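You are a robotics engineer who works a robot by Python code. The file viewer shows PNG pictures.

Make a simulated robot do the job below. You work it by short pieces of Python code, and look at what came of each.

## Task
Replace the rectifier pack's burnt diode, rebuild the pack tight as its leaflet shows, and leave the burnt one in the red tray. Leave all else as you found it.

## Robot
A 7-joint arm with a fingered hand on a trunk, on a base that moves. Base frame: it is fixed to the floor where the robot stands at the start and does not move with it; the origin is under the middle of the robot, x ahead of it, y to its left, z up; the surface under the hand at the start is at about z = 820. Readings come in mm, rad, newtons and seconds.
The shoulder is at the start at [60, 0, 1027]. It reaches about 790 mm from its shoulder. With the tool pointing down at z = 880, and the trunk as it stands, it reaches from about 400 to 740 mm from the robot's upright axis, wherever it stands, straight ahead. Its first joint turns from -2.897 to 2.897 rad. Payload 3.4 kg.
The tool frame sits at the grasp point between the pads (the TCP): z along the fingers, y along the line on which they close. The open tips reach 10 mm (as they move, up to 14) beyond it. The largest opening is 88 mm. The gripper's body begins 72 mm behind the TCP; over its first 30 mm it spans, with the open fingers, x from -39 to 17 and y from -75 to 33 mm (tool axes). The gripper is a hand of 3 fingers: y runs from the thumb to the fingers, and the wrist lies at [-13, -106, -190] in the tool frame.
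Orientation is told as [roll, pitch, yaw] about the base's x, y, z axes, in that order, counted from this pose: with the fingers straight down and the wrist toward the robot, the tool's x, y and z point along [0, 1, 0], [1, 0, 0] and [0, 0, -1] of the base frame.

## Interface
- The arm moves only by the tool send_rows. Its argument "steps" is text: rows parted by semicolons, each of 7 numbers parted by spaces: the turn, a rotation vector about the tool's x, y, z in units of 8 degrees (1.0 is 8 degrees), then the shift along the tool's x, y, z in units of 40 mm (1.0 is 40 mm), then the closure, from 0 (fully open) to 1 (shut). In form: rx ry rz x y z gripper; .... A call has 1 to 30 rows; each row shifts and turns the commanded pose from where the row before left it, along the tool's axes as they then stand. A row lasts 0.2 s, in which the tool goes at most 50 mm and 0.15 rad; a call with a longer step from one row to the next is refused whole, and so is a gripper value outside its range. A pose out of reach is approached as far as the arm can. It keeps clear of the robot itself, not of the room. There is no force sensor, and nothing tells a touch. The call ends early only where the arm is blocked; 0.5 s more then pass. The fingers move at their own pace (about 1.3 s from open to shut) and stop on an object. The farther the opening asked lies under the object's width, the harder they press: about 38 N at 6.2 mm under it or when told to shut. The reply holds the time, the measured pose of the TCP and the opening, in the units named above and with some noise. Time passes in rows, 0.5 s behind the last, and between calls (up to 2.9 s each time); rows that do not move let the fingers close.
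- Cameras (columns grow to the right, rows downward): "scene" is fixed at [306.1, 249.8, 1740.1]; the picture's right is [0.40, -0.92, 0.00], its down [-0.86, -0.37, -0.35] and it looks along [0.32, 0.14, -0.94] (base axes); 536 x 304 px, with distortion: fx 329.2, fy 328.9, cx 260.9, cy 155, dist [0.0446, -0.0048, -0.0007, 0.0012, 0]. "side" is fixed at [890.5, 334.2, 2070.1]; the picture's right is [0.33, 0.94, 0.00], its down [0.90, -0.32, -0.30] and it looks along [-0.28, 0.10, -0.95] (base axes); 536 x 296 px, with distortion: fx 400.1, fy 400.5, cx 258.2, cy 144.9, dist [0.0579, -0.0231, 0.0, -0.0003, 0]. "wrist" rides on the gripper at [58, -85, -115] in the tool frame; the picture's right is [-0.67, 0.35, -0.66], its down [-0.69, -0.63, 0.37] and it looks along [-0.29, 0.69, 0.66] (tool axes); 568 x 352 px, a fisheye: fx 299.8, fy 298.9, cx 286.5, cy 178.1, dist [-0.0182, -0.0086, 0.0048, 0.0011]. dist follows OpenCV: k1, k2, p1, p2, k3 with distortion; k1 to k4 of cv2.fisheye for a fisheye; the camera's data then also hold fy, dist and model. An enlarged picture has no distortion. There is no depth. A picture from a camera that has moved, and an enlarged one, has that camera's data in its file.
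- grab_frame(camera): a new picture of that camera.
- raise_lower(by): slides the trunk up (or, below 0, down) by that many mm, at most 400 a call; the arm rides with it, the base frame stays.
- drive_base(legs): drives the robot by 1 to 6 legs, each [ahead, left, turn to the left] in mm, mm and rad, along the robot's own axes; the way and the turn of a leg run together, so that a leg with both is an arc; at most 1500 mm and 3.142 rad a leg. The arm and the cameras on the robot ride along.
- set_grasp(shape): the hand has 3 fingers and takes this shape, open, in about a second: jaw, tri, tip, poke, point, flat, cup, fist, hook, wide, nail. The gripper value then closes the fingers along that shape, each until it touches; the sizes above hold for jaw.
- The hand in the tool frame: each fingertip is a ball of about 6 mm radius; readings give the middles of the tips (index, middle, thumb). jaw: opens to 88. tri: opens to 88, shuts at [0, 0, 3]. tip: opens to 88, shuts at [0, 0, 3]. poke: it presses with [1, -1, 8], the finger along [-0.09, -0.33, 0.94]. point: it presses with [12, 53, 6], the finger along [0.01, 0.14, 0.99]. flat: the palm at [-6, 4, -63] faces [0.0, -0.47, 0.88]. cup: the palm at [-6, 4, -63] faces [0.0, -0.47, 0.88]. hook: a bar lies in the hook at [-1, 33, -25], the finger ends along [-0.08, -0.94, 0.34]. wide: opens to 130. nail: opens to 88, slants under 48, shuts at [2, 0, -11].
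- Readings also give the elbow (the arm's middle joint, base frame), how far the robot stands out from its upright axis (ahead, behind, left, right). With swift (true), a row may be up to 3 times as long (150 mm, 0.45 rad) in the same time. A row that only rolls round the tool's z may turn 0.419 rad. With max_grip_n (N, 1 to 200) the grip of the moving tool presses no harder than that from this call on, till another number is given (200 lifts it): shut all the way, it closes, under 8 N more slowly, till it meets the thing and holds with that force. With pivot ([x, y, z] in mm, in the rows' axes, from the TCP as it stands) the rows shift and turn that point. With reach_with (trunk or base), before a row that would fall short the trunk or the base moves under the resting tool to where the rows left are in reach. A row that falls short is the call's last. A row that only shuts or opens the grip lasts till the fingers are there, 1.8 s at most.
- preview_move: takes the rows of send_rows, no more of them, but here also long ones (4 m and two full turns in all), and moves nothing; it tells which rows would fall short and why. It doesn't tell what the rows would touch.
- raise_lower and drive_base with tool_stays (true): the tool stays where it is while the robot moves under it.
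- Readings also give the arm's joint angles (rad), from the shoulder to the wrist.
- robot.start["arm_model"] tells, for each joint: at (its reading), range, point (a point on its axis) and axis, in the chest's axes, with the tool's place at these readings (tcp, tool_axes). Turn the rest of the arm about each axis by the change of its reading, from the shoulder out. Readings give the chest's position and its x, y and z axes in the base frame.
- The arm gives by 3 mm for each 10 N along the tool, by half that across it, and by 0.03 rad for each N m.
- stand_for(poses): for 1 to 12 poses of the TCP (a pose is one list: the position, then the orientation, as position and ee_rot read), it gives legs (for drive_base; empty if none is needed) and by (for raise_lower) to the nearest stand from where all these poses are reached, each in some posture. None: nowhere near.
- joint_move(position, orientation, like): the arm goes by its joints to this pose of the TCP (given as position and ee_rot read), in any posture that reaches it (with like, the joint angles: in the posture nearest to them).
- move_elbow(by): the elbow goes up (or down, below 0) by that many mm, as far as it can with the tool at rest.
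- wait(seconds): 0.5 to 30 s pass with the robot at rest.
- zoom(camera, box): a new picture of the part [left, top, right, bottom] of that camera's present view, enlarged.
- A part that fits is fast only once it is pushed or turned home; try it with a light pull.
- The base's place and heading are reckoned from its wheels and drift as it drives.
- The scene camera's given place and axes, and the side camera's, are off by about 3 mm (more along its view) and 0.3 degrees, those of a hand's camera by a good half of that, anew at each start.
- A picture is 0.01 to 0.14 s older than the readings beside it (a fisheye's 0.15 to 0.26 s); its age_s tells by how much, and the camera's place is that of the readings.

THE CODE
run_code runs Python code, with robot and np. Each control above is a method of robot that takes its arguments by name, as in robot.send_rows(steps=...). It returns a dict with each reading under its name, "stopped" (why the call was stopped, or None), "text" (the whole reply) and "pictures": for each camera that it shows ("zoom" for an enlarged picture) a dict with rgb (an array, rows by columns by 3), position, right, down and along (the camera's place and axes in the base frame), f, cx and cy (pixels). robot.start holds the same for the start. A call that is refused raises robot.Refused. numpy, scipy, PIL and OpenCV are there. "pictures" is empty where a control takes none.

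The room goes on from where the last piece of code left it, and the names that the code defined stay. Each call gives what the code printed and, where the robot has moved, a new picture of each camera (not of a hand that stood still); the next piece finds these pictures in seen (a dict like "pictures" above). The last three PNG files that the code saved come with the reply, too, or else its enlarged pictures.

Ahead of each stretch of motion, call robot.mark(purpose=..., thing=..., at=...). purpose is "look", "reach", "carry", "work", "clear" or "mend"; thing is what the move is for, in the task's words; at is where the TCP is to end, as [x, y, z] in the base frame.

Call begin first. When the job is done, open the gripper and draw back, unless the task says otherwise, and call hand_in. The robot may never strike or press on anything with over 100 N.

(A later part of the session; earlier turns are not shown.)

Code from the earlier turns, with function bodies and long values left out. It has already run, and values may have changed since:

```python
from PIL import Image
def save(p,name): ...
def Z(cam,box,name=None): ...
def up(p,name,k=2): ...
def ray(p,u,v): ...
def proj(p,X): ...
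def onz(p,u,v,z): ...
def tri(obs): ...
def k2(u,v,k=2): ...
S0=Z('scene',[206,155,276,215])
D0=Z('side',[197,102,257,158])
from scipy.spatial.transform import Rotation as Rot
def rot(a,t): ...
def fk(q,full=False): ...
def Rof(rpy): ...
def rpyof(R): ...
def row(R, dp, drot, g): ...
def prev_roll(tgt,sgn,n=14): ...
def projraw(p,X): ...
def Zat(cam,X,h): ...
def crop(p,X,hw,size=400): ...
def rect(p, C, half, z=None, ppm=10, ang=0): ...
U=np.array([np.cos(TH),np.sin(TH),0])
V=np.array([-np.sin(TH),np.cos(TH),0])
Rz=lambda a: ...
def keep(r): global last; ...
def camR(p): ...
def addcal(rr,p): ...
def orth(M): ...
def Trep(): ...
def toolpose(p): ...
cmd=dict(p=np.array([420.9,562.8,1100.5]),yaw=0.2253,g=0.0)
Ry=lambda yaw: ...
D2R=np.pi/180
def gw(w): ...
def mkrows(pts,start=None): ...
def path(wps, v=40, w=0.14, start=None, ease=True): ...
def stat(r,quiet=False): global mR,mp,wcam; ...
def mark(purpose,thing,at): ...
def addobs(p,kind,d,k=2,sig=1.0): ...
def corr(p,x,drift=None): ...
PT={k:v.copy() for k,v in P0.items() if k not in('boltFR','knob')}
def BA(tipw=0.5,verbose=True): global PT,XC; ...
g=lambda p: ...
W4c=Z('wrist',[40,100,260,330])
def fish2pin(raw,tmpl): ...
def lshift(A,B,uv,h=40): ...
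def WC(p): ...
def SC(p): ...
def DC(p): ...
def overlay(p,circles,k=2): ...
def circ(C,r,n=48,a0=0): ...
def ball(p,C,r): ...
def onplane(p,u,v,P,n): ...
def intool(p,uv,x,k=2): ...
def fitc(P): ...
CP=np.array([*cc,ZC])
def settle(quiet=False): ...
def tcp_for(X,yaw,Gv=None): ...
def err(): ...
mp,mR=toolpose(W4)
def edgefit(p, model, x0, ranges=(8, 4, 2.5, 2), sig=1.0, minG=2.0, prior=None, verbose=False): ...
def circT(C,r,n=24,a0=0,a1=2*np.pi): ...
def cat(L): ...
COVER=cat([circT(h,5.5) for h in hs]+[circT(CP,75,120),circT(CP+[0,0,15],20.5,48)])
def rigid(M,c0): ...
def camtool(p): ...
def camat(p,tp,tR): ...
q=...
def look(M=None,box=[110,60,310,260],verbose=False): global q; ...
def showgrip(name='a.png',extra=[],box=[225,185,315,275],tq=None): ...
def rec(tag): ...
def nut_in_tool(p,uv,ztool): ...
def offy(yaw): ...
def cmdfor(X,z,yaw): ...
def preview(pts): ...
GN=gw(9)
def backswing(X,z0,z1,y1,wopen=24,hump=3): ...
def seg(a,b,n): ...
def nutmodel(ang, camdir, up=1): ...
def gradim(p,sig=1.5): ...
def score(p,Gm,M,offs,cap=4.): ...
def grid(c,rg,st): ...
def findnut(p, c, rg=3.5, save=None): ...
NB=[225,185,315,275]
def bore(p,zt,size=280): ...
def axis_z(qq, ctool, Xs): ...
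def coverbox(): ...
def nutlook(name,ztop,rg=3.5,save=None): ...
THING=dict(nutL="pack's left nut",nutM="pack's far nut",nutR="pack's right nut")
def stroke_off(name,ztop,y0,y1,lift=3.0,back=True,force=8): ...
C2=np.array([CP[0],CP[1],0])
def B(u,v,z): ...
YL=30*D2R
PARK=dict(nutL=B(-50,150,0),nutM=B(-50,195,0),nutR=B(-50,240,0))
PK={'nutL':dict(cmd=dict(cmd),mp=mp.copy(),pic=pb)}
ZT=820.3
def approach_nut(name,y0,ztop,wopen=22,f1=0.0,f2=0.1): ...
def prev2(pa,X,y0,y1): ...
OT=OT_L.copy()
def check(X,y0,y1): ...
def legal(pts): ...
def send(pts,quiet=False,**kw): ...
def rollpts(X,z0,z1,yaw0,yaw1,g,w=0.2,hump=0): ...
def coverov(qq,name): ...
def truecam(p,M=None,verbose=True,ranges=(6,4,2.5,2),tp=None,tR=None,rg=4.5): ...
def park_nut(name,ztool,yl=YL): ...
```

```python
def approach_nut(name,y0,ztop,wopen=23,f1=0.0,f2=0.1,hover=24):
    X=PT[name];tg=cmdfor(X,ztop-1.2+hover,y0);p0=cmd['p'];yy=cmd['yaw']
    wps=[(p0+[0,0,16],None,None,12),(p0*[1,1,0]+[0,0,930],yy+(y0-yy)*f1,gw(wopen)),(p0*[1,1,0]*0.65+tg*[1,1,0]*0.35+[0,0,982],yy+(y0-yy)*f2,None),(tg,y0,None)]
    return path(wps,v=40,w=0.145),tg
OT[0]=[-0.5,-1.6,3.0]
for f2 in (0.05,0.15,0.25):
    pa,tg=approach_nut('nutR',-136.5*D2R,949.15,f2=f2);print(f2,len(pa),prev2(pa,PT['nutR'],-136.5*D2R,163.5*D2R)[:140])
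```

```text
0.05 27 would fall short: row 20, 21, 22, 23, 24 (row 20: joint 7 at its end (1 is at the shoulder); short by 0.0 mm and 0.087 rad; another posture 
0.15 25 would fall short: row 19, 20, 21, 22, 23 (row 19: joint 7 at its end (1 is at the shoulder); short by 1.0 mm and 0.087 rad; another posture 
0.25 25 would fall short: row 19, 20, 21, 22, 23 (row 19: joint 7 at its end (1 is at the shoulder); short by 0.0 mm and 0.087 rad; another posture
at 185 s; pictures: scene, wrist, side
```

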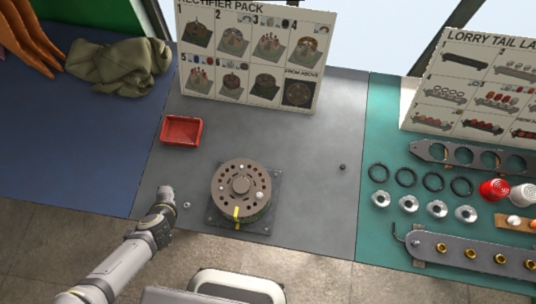

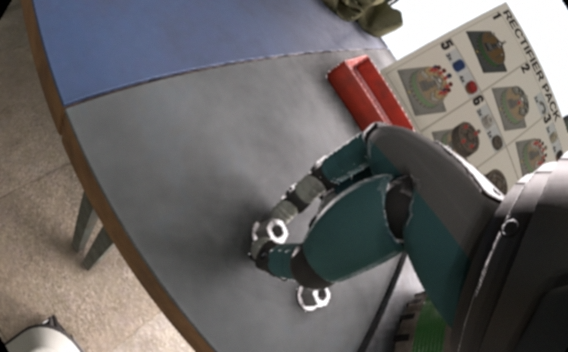

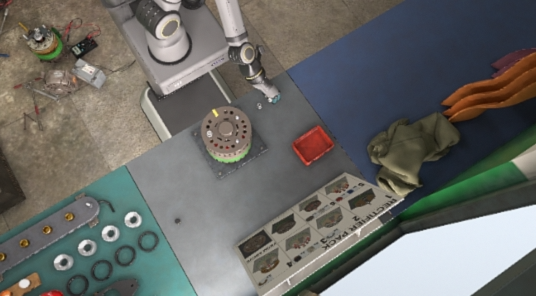

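```python
def approach2(name,y0,ztop,du=30,ya=30,zv=985,wopen=23,hover=24,vv=110):
    X=PT[name];tg=cmdfor(X,ztop-1.2+hover,y0);p0=cmd['p'];yy=cmd['yaw'];u0=(p0-C2)@U;v0=(p0-C2)@V
    wps=[(p0+[0,0,16],None,None,12),(B(u0+du*0.5,v0-10,930),(yy+ya*D2R)/2,gw(wopen)),(B(u0+du,vv,zv),ya*D2R,None),(tg,y0,None)]
    return path(wps,v=40,w=0.145),tg
for du,ya,vv in((40,30,110),(40,13,110),(70,30,110),(70,13,110),(40,13,40),(70,13,40),(100,13,80),(0,13,60)):
    pa,tg=approach2('nutR',-136.5*D2R,949.15,du=du,ya=ya,vv=vv);print(du,ya,vv,len(pa),prev2(pa,PT['nutR'],-136.5*D2R,163.5*D2R)[:120])
```

```text
40 30 110 27 every row is in reach
40 13 110 25 every row is in reach
70 30 110 28 every row is in reach
70 13 110 26 every row is in reach
40 13 40 27 every row is in reach
70 13 40 27 every row is in reach
100 13 80 27 every row is in reach
0 13 60 26 would fall short: row 20, 21, 22, 23, 24 (row 20: joint 7 at its end (1 is at the shoulder); short by 0.0 mm and 0.087 r
at 185 s; pictures: scene, wrist, side
```

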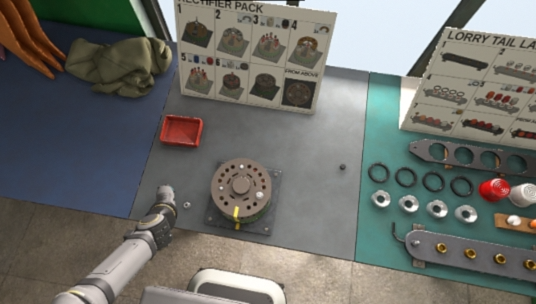

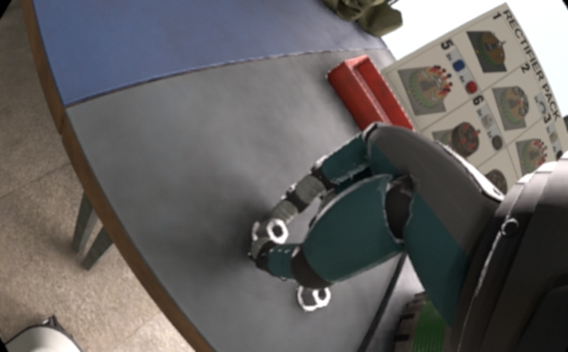

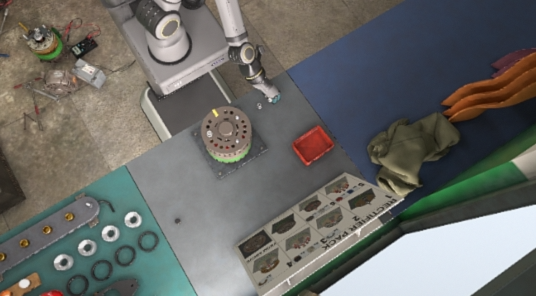

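```python
pa,tg=approach2('nutR',-136.5*D2R,949.15,du=65,ya=15,vv=100)
mark('reach',THING['nutR'],tg-[0,0,24])
r=send(pa,quiet=True);r=settle()
look(box=coverbox());print(q['ninl'])
ce=q['tR'].T@(PT['nutR']-q['tp']);print(ce)
p=Z('wrist',[195,195,285,285]);c,rel,s=findnut(p,ce,save='a.png');print(c,rel,s)
print(preview(rollpts(PT['nutR'],948,950,cmd['yaw'],163.5*D2R,GN,w=0.22)))
```

```text
t 191.9 cmd [480.08 325.5  968.95] -136.5 err [-2.11 -2.26 -0.72] mrad [-3.8 -8.   1. ] w 25.3 [[0.7, 18.0, 2.9], [-7.2, -2.8, -39.9], [-0.2, -18.3, 2.3]] q [ 2.25 -1.13  1.59  1.49  0.52  1.84  1.92] trunk 90.0
true-cmd [-1.45 -2.8  -0.25] mrad [-2.8 -7.4  1.9]
209
[-0.25 -1.75 19.56]
[ 0.46 -0.97 19.56] 29.31471429299171 3.0774721670702445
every row is in reach
at 192 s; pictures: scene, wrist, side, a.png
```

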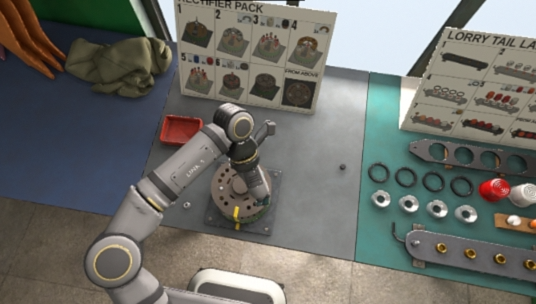

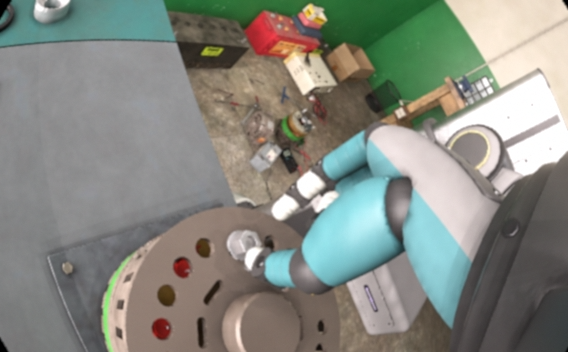

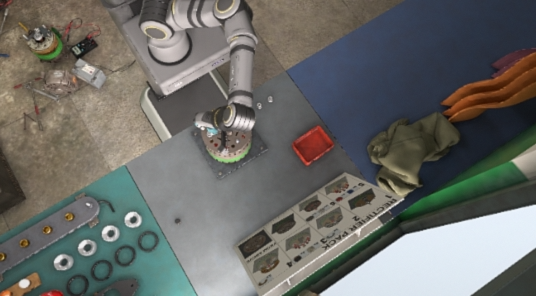

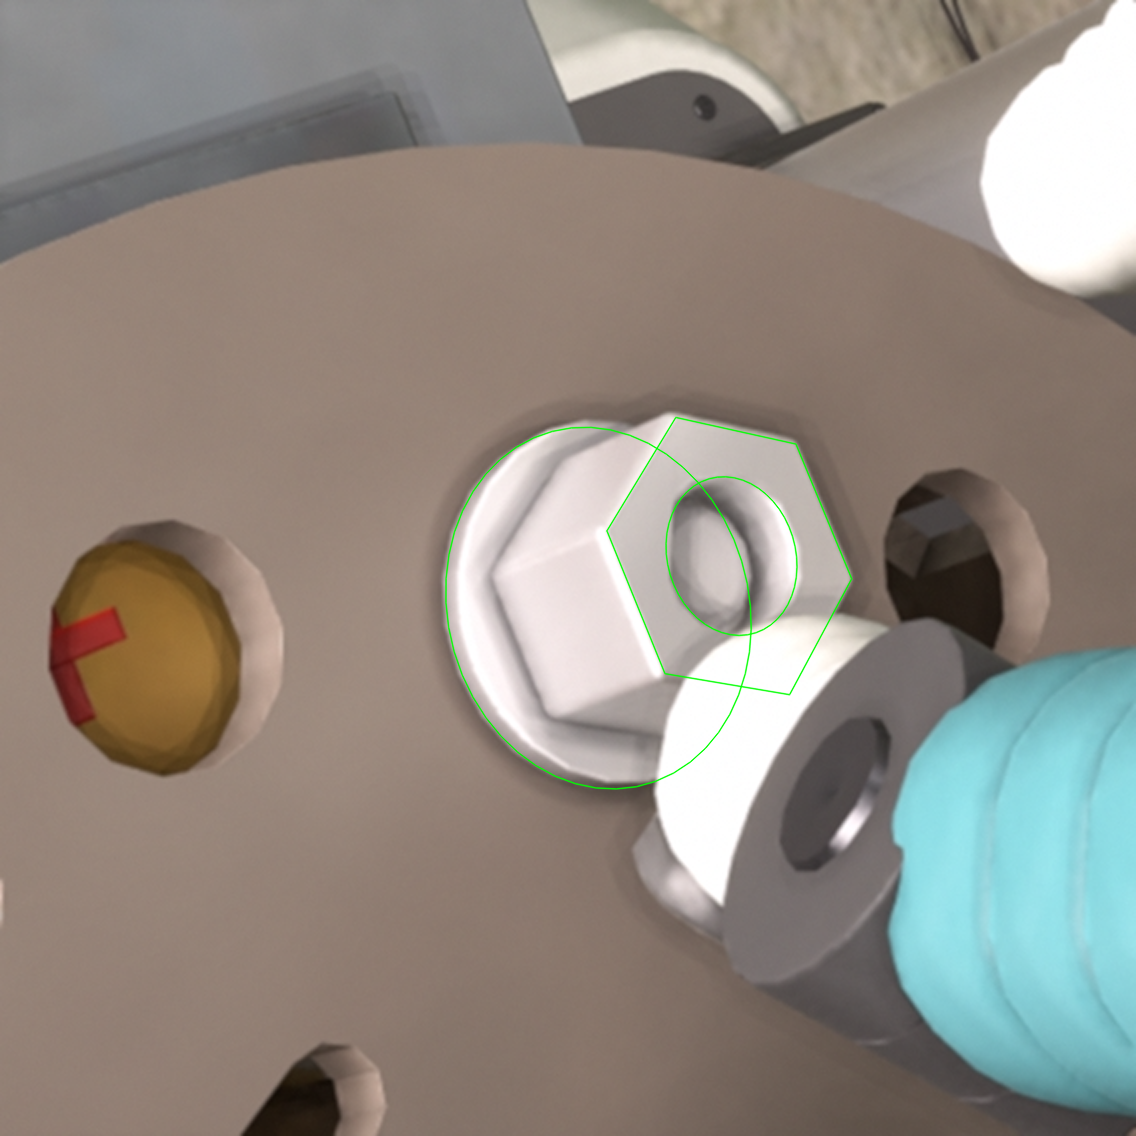

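```python
TILT=np.zeros(3)
def mkrows(pts,start=None):
    c=dict(start or cmd);rows=[];R=Rot.from_rotvec(TILT).as_matrix()@Ry(c['yaw'])
    for i,(p,yaw,g) in enumerate(pts):
        if i==0 and np.any(TILT): rv=Rot.from_matrix(R.T@Ry(yaw)).as_rotvec()
        else: rv=[0,0,-(yaw-c['yaw'])]
        rows.append(row(R,np.array(p)-c['p'],rv,g));R=Ry(yaw)
        c=dict(p=np.array(p,float),yaw=yaw,g=g)
    return rows,c
def send(pts,quiet=False,**kw):
    global TILT
    pts=legal(pts);out=None
    for i in range(0,len(pts),30):
        rows,c=mkrows(pts[i:i+30])
        out=keep(robot.send_rows(steps='; '.join(rows),**kw))
        cmd.update(c);TILT=np.zeros(3)
        if out['stopped'] or 'short' in out['text']:
            print('STOPPED/SHORT',out['text'])
            if out['stopped']: raise RuntimeError('stopped')
    stat(out,quiet)
    return out
COVSH=(q['tp']+q['tR']@c-PT['nutR'])*[1,1,0];print(COVSH)
TILT=np.array([-2.3,-6.8,0])/1000
OT=OT+[-0.7,-0.3,-2.4];OT[0]=[-1.2,-1.9,0.4];print(OT)
tg=cmdfor(PT['nutR'],947.95,cmd['yaw'])
mark('reach',THING['nutR'],tg)
send(path([(tg,None,None,9)]),quiet=True);settle()
zt,z=stroke_off('nutR',949.15,None,163.5*D2R,lift=0,back=False)
```

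```text
[-0.07 -1.06  0.  ]
[[-1.2 -1.9  0.4]
 [-0.7 -1.3  0.1]
 [-0.7 -0.8 -0.2]
 [-1.  -0.3 -0.4]
 [-1.4 -2.1 -0.2]
 [-1.3 -2.2  0.4]
 [-1.4 -2.2  0.6]]
t 193.7 cmd [480.78 325.8  947.55] -136.5 err [-3.09 -2.87 -1.41] mrad [ 1.8 -2.1  1. ] w 21.2 [[1.7, 9.8, 1.6], [-7.5, -3.0, -42.1], [1.3, -13.6, 0.9]] q [ 2.25 -1.12  1.65  1.52  0.53  1.79  1.96] trunk 90.0
true-cmd [-4.62 -2.68 -0.19] mrad [  1.6  -2.4 -24.6]
  nut in tool [ 0.92 -2.26 -1.79] rel 28.0 abs 11.5 score 3.05 | top by axis 950.52 (expected 949.15) side -1.14
t 200.5 cmd [480.99 326.41 948.43] 163.5 err [-2.56 -1.67 -0.7 ] mrad [ 7.3 -6.3  5.3] w 14.1 [[1.4, 8.3, 2.1], [-6.9, -2.2, -49.5], [0.2, -12.3, 2.0]] q [ 0.42  0.61  0.32  1.38  0.07  1.78 -2.74] trunk 90.0
true-cmd [-2.46 -2.55 -1.02] mrad [  6.8  -7.6 -22. ]
  nut in tool [ 0.09 -0.15 -2.78] rel 18.5 abs 2.0 score 2.20 | top by axis 951.60 (expected 950.19) side 0.49
at 201 s; pictures: scene, wrist, side, a.png
```

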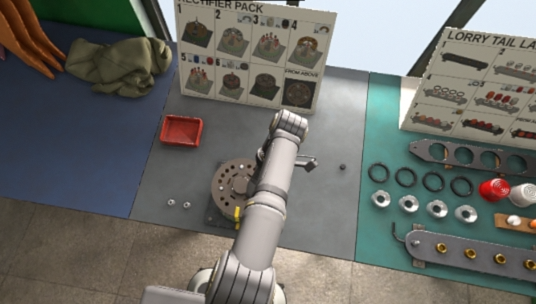

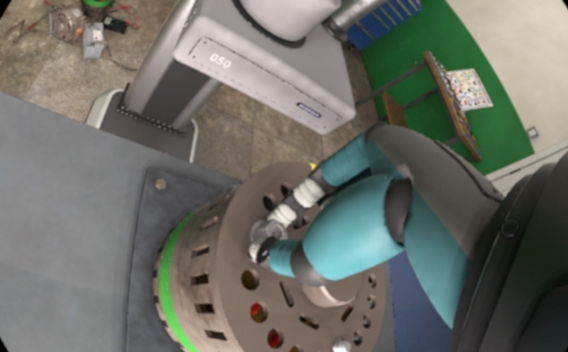

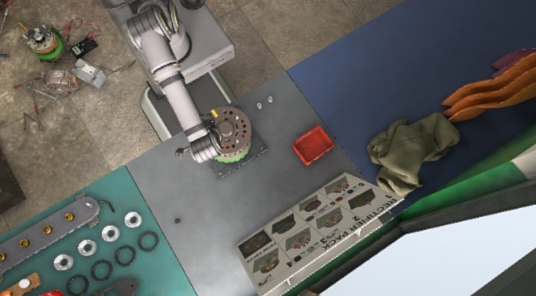

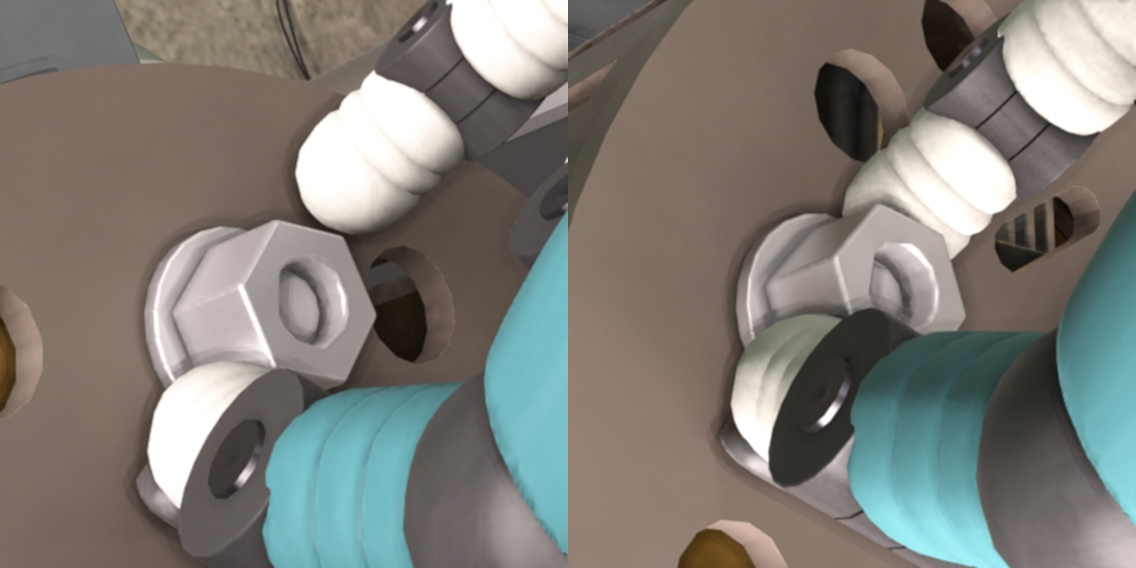

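```python
OT=OT+[-0.9,-0.2,-1.1]
print(check(PT['nutR'],-136.5*D2R,163.5*D2R))
zt,z=stroke_off('nutR',950.15,-136.5*D2R,163.5*D2R,lift=0)
im1=np.array(Image.open('a.png'))
zt,z=stroke_off('nutR',zt,-136.5*D2R,163.5*D2R,lift=0)
Image.fromarray(np.vstack([im1,np.array(Image.open('a.png'))])).save('a.png')
```

```text
every row is in reach
true-cmd [-3.39 -2.23  0.07] mrad [  3.5   0.3 -19.6]
  nut in tool [-0.24 -0.29 -0.43] rel 21.8 abs 5.3 score 2.95 | top by axis 951.58 (expected 950.15) side -1.34
t 212.9 cmd [481.89 326.61 950.53] 163.5 err [-2.04 -1.9  -0.14] mrad [-4.6  1.6 -1.9] w 11.9 [[0.4, 10.3, 2.8], [-6.8, -2.0, -48.9], [-0.3, -10.8, 1.7]] q [ 0.39  0.6   0.28  1.36  0.08  1.8  -2.74] trunk 90.0
true-cmd [-2.88 -2.83  0.5 ] mrad [ -1.4  -2.7 -26.6]
  nut in tool [ 0.14  0.26 -0.16] rel 17.4 abs 0.9 score 2.04 | top by axis 952.58 (expected 951.19) side 0.40
true-cmd [-3.2  -2.1   0.11] mrad [  1.8  -2.6 -24.8]
  nut in tool [-0.22 -0.08 -0.39] rel 20.9 abs 4.4 score 2.87 | top by axis 952.58 (expected 951.19) side -1.31
t 225.0 cmd [481.89 326.61 951.57] 163.5 err [-3.38 -2.21  0.77] mrad [-1.3 -6.3 -3.2] w 11.3 [[1.2, 9.0, 3.3], [-6.9, -0.5, -48.6], [-0.6, -12.4, 1.8]] q [ 0.32  0.59  0.17  1.37  0.13  1.79 -2.78] trunk 90.0
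true-cmd [-3.48 -3.11  0.3 ] mrad [  0.5  -9.3 -28.5]
  nut in tool [-0.3  -0.15 -0.36] rel 19.1 abs 2.6 score 2.05 | top by axis 953.69 (expected 952.23) side 0.46
at 225 s; pictures: scene, wrist, side, a.png
```

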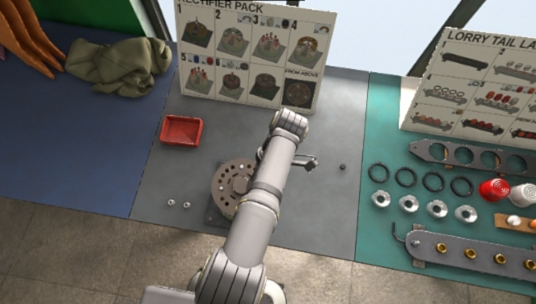

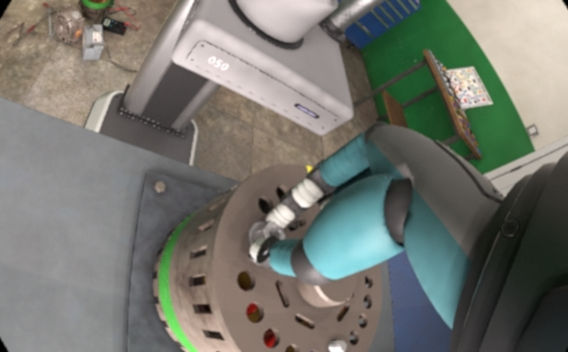

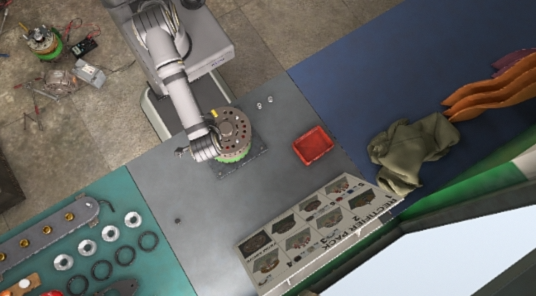

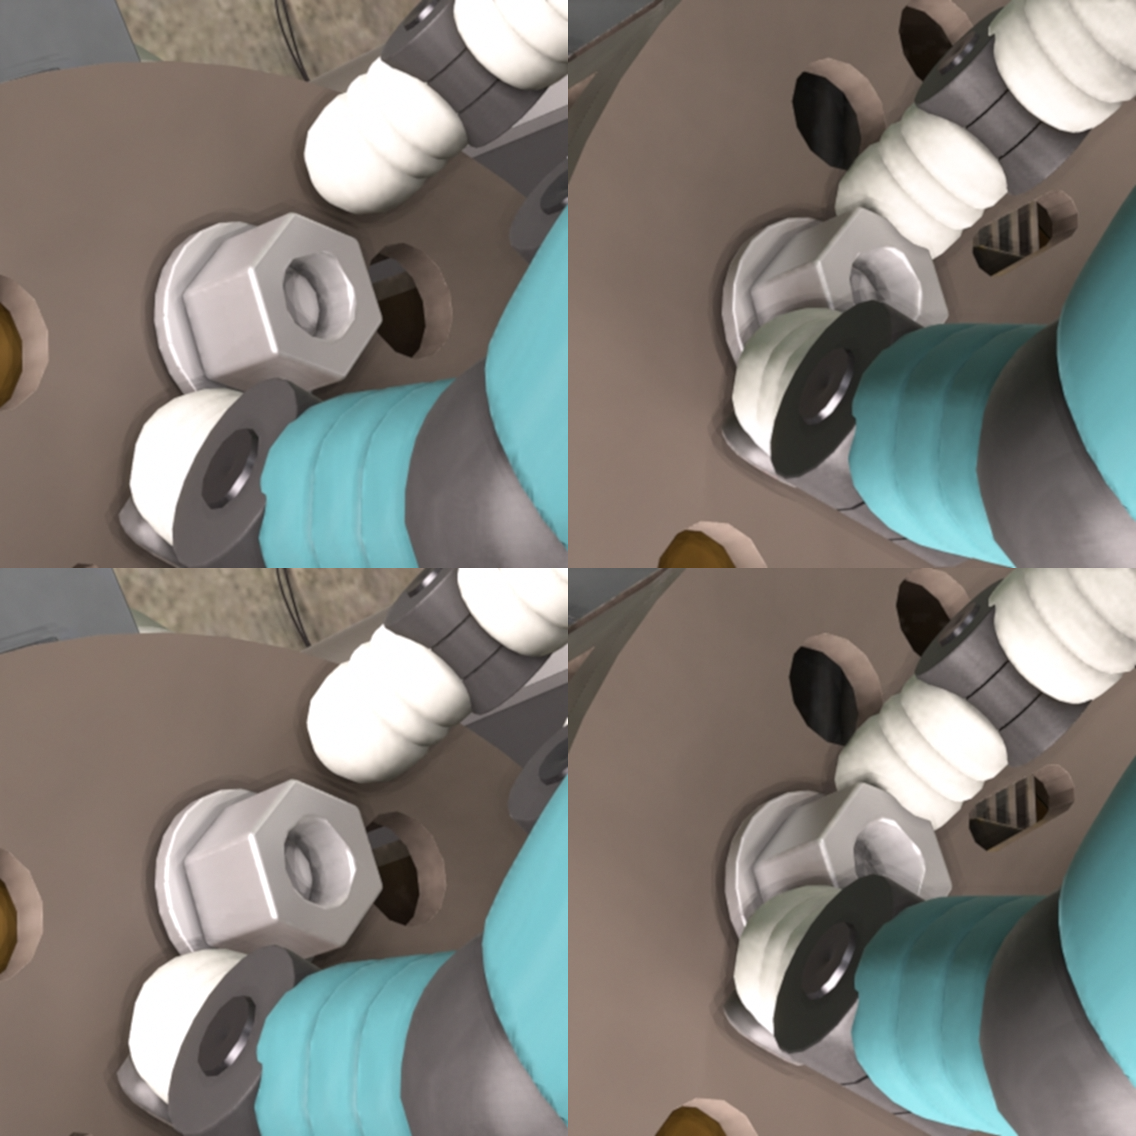

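```python
zt,z=stroke_off('nutR',zt,-136.5*D2R,163.5*D2R,lift=0)
print(check(PT['nutR'],-136.5*D2R,168*D2R))
zt,z=stroke_off('nutR',zt,-136.5*D2R,166*D2R,lift=4.2)
```

```text
true-cmd [-3.08 -2.34  0.64] mrad [ -0.4  -4.5 -25.4]
  nut in tool [-0.38 -0.13  0.14] rel 21.0 abs 4.5 score 3.00 | top by axis 953.59 (expected 952.23) side -1.22
t 237.1 cmd [481.89 326.61 952.62] 163.5 err [-1.72 -2.85  0.93] mrad [ 5.9  0.2 -1.9] w 12.4 [[1.6, 10.0, 2.3], [-7.2, -1.6, -48.5], [1.1, -11.2, 2.0]] q [ 0.28  0.59  0.12  1.35  0.15  1.81 -2.8 ] trunk 90.0
true-cmd [-2.27 -2.88  0.26] mrad [  8.   -1.6 -25.7]
  nut in tool [ 0.29  0.73 -0.4 ] rel 19.4 abs 2.9 score 2.06 | top by axis 954.52 (expected 953.27) side 0.34
every row is in reach
true-cmd [-3.22 -2.08  0.67] mrad [  2.6  -4.2 -24.6]
  nut in tool [-0.02  0.07  0.17] rel 24.4 abs 7.9 score 2.88 | top by axis 954.69 (expected 953.27) side -1.09
t 249.5 cmd [481.89 326.6  957.85] 166.0 err [-3.07 -3.2   1.  ] mrad [ 4.  -1.8 -5.1] w 11.8 [[0.7, 9.4, 2.4], [-7.0, -1.5, -49.3], [0.7, -11.4, 1.7]] q [ 0.28  0.58  0.12  1.35  0.13  1.83 -2.83] trunk 90.0
true-cmd [-3.1  -4.    1.13] mrad [  6.8  -3.7 -30.1]
  nut in tool [-1.28  3.39  4.66] rel 21.6 abs 7.6 score 1.67 | top by axis 958.64 (expected 954.33) side 1.85
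at 249 s; pictures: scene, wrist, side, a.png
```

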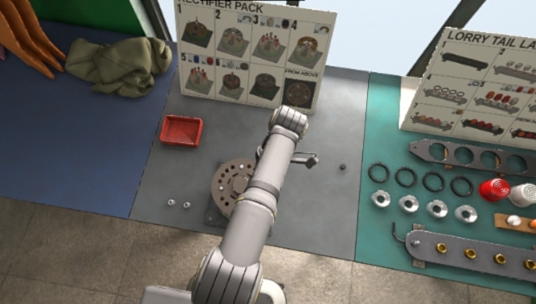

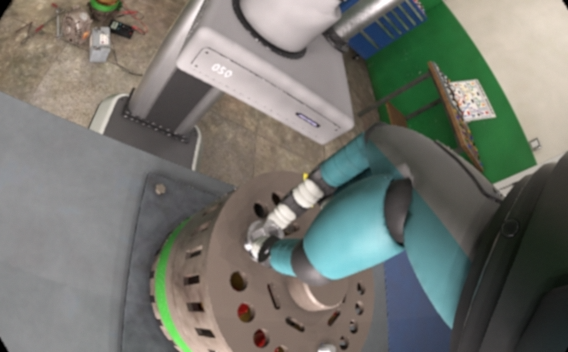

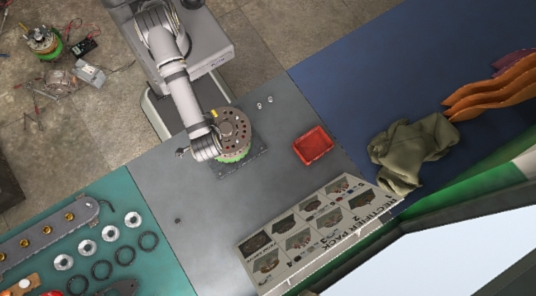

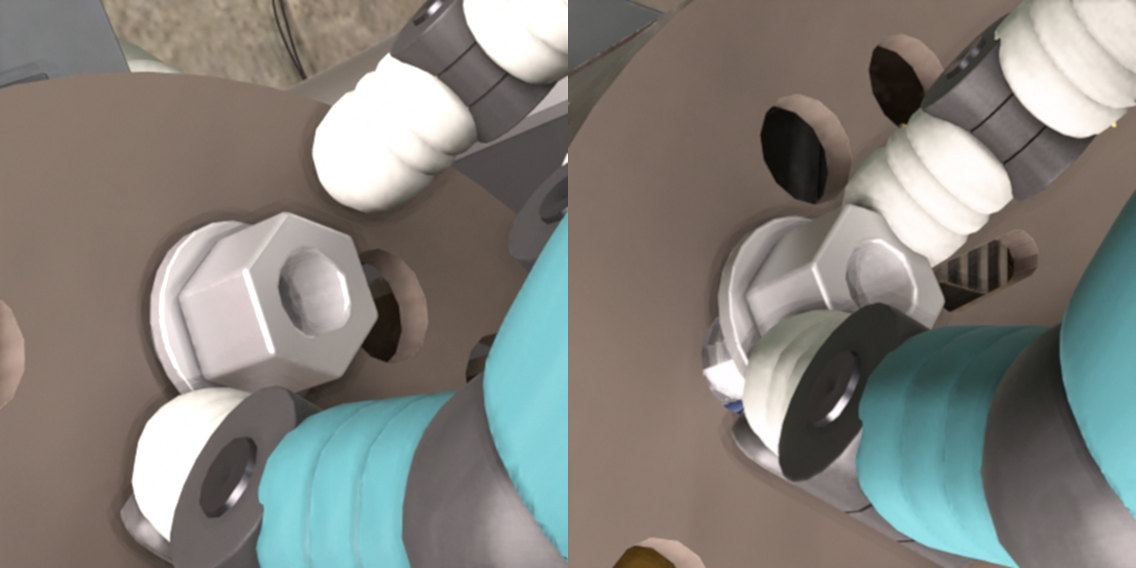

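```python
def park_nut(name,ztool,off,yl=YL):
    tg=PARK[name]+[0,0,ZT+11.4+ztool-0.7]-np.array(off)
    p0=cmd['p'];dxy=(tg-p0)*[1,1,0];y0=cmd['yaw']
    wps=[(p0+[0,0,8],None,None,8),(p0+[0,0,24]+0.03*dxy,y0-8*D2R,None,20),(tg*[1,1,0]-0.12*dxy+[0,0,975],yl+30*D2R,None),(tg*[1,1,0]+[0,0,895],yl,None),(tg+[0,0,16],None,None),(tg+[0,0,4],None,None,10),(tg,None,None,3)]
    pc=path(wps,v=40,w=0.145);print(len(pc),preview(pc[-30:]))
    mark('carry',THING[name],tg)
    send(pc+[(tg,yl,cmd['g'])])
    pa=Z('wrist',NB)
    mark('clear',THING[name],tg)
    send([(tg,yl,gw(24))],quiet=True);settle()
    pb=Z('wrist',NB);print(findnut(pb,[0,0,mp[2]-ZT-11.4]))
    Image.fromarray(np.hstack([pa['rgb'],pb['rgb']])).save('a.png')
    PK[name]=dict(cmd=dict(cmd),mp=mp.copy(),pic=pb)
park_nut('nutR',0.0,[-3,-3,0.5])
# cover as it now sits, from the fixed cameras
pS=SC(Z('scene',[201,150,281,226]));pD=DC(Z('side',[192,97,262,163]))
def coverpose(ps,x0=[0,0,0],z=0,M=COVER,c0=CP):
    out=[]
    for p in ps:
        def m(x):
            R=Rz(x[2]/1000);return (M[0]-c0)@R.T+c0+[x[0],x[1],z],M[1]@R.T
        out.append(edgefit(p,m,x0,ranges=(5,3,2),verbose=True)[0])
    return out
coverpose([pS,pD]);coverpose([SC(S0),DC(D0)])
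up(pS,'b.png')
```

```text
23 every row is in reach
t 254.5 cmd [383.21 598.99 830.5 ] 30.0 err [-2.76 -4.47  0.78] mrad [4.2 0.5 1.2] w 10.1 [[0.7, 9.4, 2.4], [-7.0, -1.5, -49.3], [0.7, -11.4, 1.7]] q [-0.24  0.33  0.46  2.29 -1.78  0.35  2.02] trunk 90.0
t 256.5 cmd [383.21 598.99 830.5 ] 30.0 err [-2.54 -3.41  0.68] mrad [3.2 1.4 3.6] w 25.3 [[1.0, 17.6, 3.3], [-6.6, -2.8, -40.1], [0.4, -17.5, 1.8]] q [-0.24  0.33  0.46  2.29 -1.78  0.35  2.02] trunk 90.0
(array([ 0.15,  0.56, -0.52]), np.float64(27.220632816782498), np.float64(3.096407189567334))
edgefit [ 0.11  0.08 25.01] n 475 / 480 inl 462 med 0.23
edgefit [-0.17 -0.13 24.24] n 458 / 480 inl 388 med 0.28
edgefit [-0.    0.07  0.99] n 460 / 480 inl 452 med 0.24
edgefit [-0.15 -0.   -1.46] n 437 / 480 inl 378 med 0.3
at 257 s; pictures: scene, wrist, side, a.png, b.png
```

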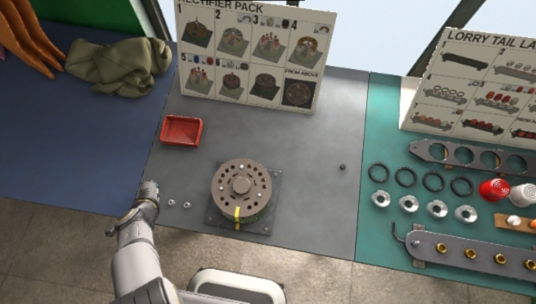

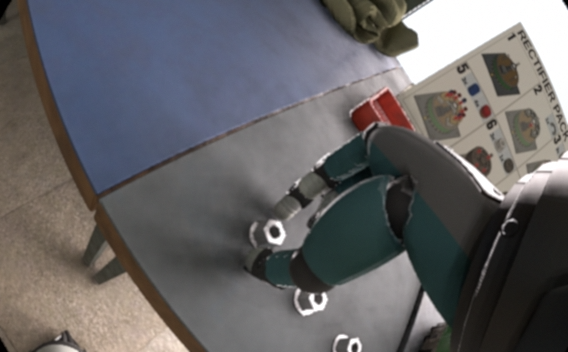

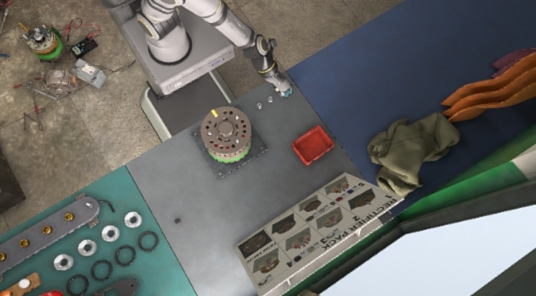

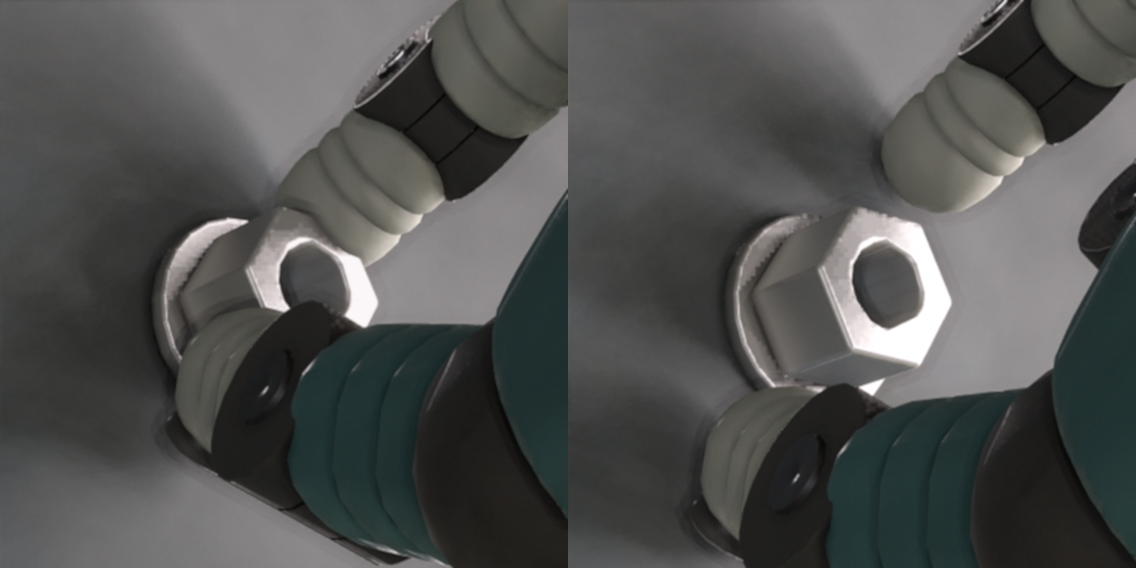

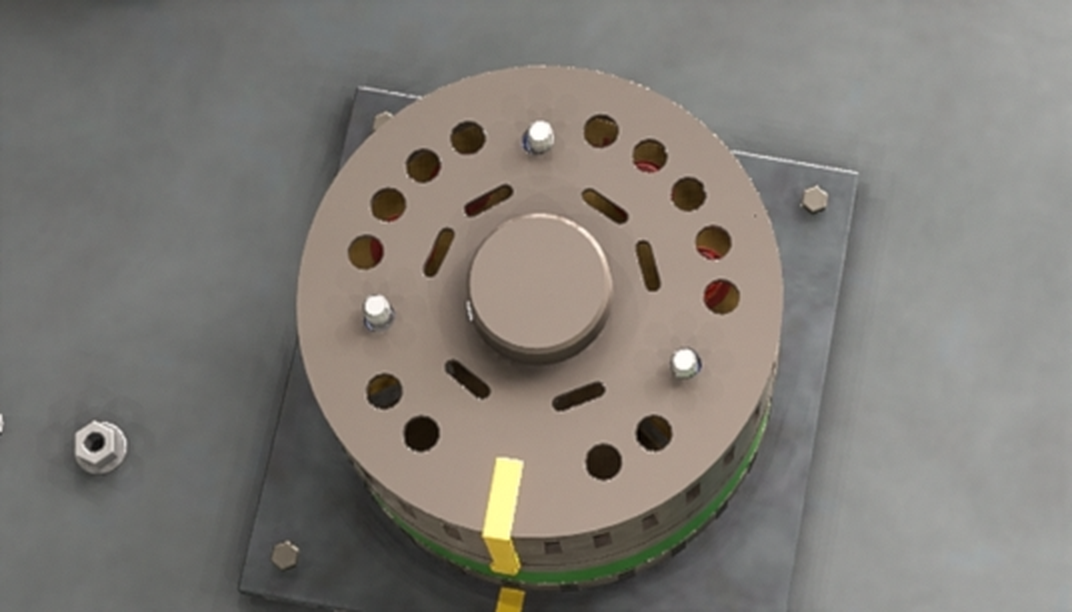

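```python
pw=Z('wrist',[330,290,450,352])
q4=truecam(W4c,tp=np.array([459.6,414.9,981.5]),tR=Ry(-106.5*D2R))
Image.fromarray(overlay(q4,[circ(CP-[0,0,d],75,200) for d in(0,50,60,70)])).save('a.png')
pD2=DC(Z('side',[200,135,260,170]))
Image.fromarray(overlay(pD2,[circ(CP-[0,0,d],75,200) for d in(0,50,60)])).save('b.png')
pS2=SC(Z('scene',[222,200,252,235]))
Image.fromarray(overlay(pS2,[circ(CP-[0,0,d],75,200) for d in(0,50,60)])).save('c.png')
```

```text
edgefit [-0.84 -0.82 -0.25  4.59 -0.99  0.42] n 321 / 480 inl 294 med 0.26
at 257 s; pictures: a.png, b.png, c.png
```

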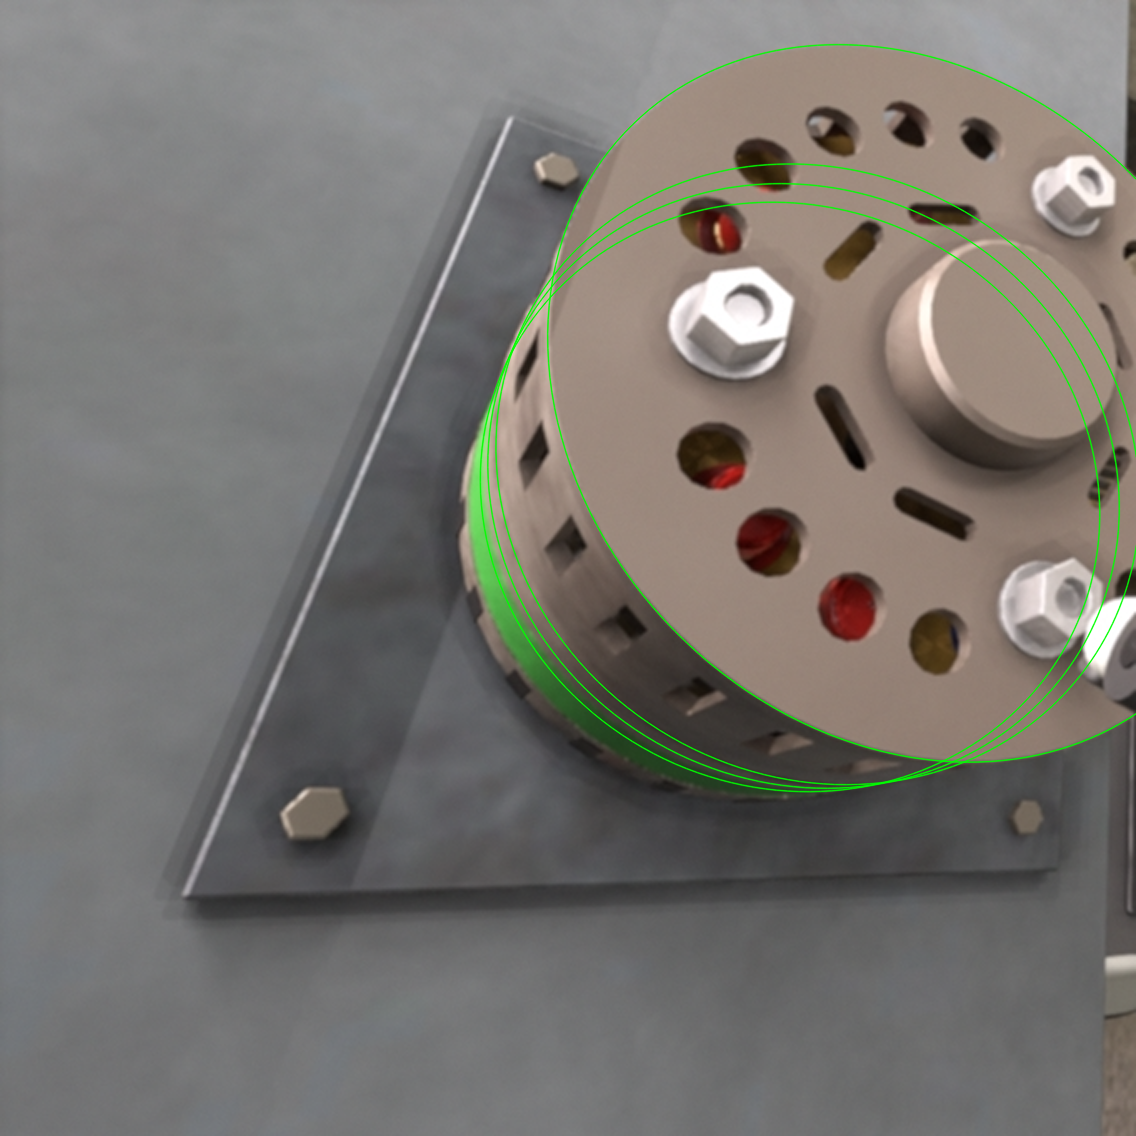

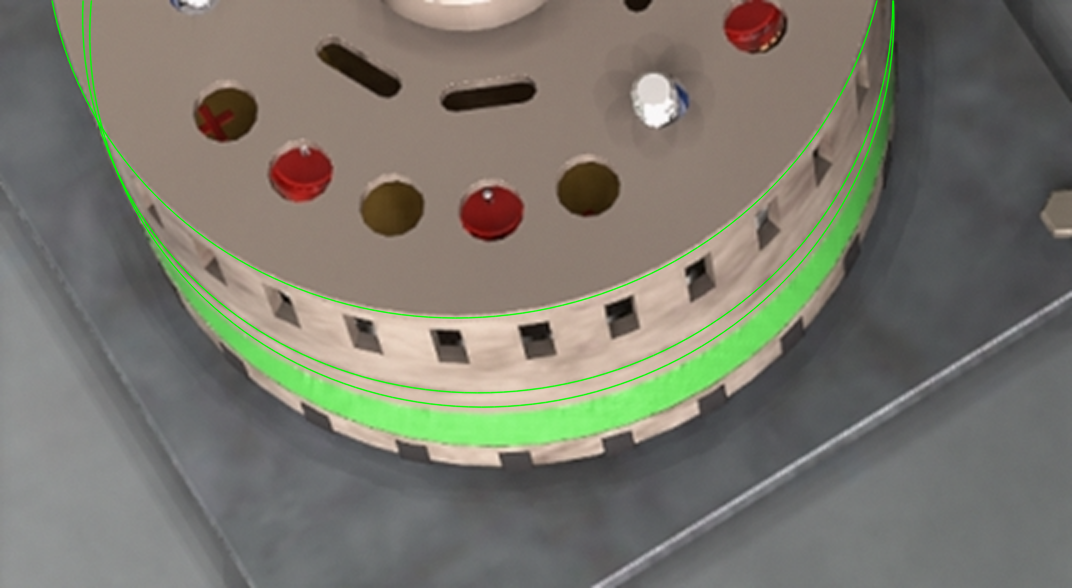

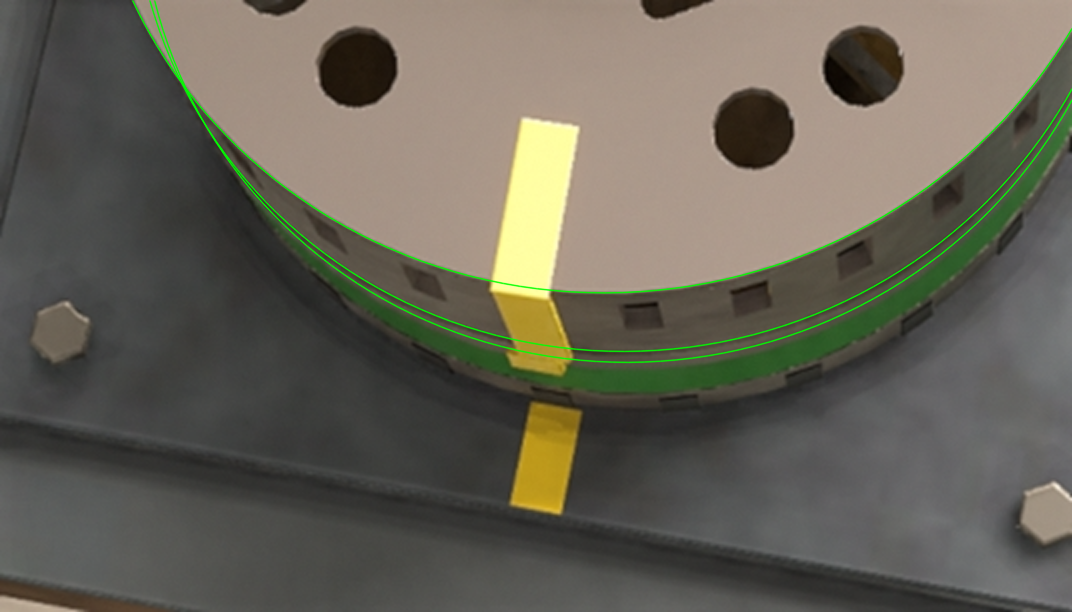

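```python
OFF=np.array([-2.4,-2.6,0.4]);YC=-7*D2R;GC=np.array([-1.0,0,0])
tgC=tcp_for([CP[0],CP[1],948.4],YC,GC)-OFF
p0=cmd['p']
pa=path([(p0+[0,0,16],None,None,12),(p0+[0,0,110]+10*U,22*D2R,None),(B(-25,130,990),8*D2R,None),(tgC+[0,0,36],YC,None)],v=42,w=0.145)
print(len(pa),preview(pa))
mark('reach',"pack's cover",tgC)
send(pa,quiet=True)
r=keep(robot.set_grasp(shape='jaw'));cmd['g']=0.0
send([(cmd['p'],cmd['yaw'],gw(60))],quiet=True);settle()
def moved(M,c0,x,z=0):
    R=Rz(x[2]/1000);return (M[0]-c0)@R.T+c0+[x[0],x[1],z],M[1]@R.T
COV1=moved(COVER,CP,[0,0,24.7])
look(M=COV1,box=coverbox());print(q['ninl'],q['tR'].T@(CP+[0,0,15]-q['tp']))
showgrip(extra=[circ(CP+[0,0,15],20.5)],box=[170,130,350,310]);
```

```text
11 every row is in reach
t 263.5 cmd [485.83 377.16 984.  ] -7.0 err [-2.51 -3.24 -2.7 ] mrad [-2.8  0.3  1.7] w 59.7 [[5.4, 35.7, 3.7], [-7.9, 35.0, 4.0], [0.2, -37.4, 1.8]] q [ 0.13 -0.17  0.19  2.23 -0.45  0.52  0.74] trunk 90.0
true-cmd [-2.46 -2.32 -2.21] mrad [-3.1  3.   1.6]
408 [-1.17  0.17 29.09]
at 264 s; pictures: scene, wrist, side, a.png
```

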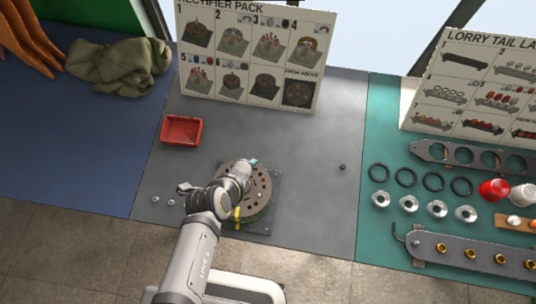

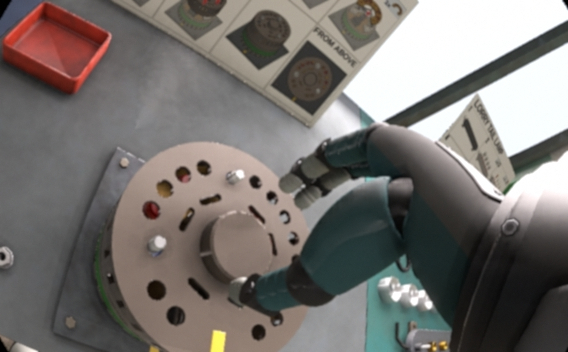

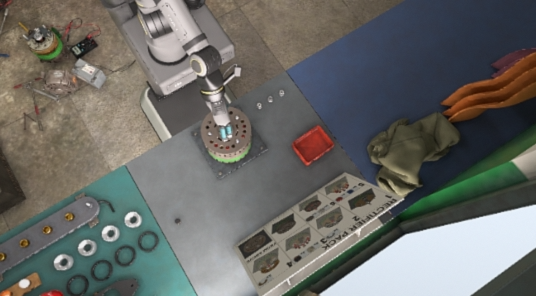

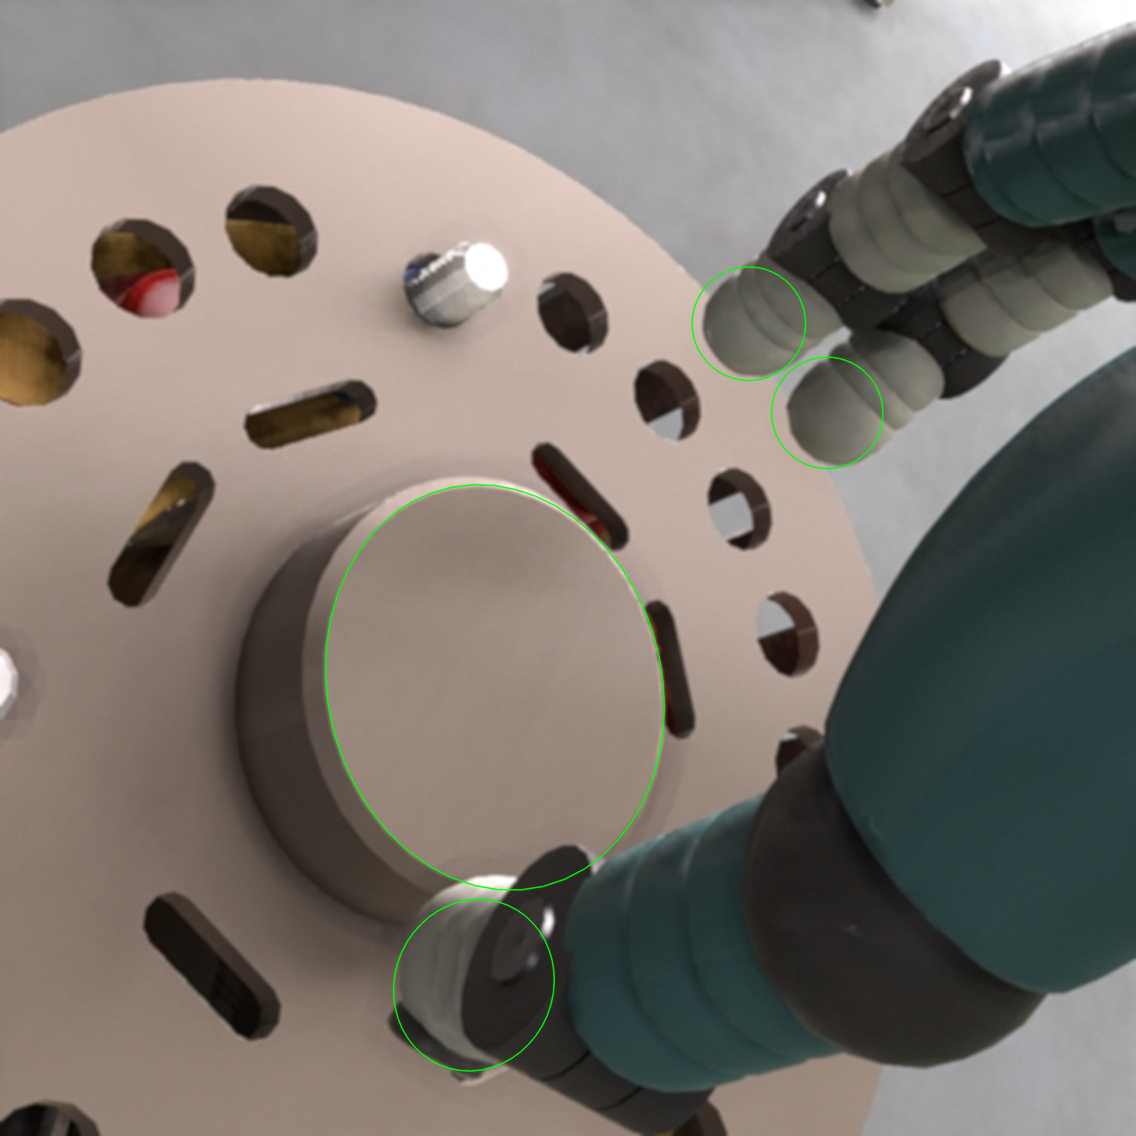

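```python
tg=cmd['p']-[0,0,33.6]
mark('reach',"pack's cover",tg)
send(path([(tg+[0,0,8],None,None,16),(tg,None,None,8)])+[(tg,cmd['yaw'],cmd['g']),(tg,cmd['yaw'],1.0)],max_grip_n=20);settle()
look(M=COV1,box=coverbox());print(q['ninl'],q['tR'].T@(CP+[0,0,15]-q['tp']))
showgrip(extra=[circ(CP+[0,0,15],20.5)],box=[180,130,360,310]);
COVGRIP=dict(cmd=dict(cmd),tp=q['tp'].copy(),tR=q['tR'].copy(),mp=mp.copy())
```

```text
t 266.1 cmd [485.83 377.16 950.4 ] -7.0 err [-3.69 -2.67 -1.4 ] mrad [-2.2  1.2 -1. ] w 37.3 [[6.0, 23.0, 3.3], [-9.1, 24.1, 3.5], [1.3, -25.3, 2.8]] q [ 0.16 -0.11  0.23  2.29 -0.58  0.42  0.89] trunk 90.0
t 266.6 cmd [485.83 377.16 950.4 ] -7.0 err [-3.55 -2.32 -1.4 ] mrad [-2.3  1.2 -0.3] w 35.2 [[6.0, 23.0, 3.3], [-9.4, 23.6, 3.4], [1.2, -26.4, 3.2]] q [ 0.16 -0.11  0.23  2.29 -0.58  0.42  0.89] trunk 90.0
true-cmd [-2.74 -1.58 -1.37] mrad [-3.6  2.3 18.9]
304 [-1.99  0.42 -3.66]
at 267 s; pictures: scene, wrist, side, a.png
```

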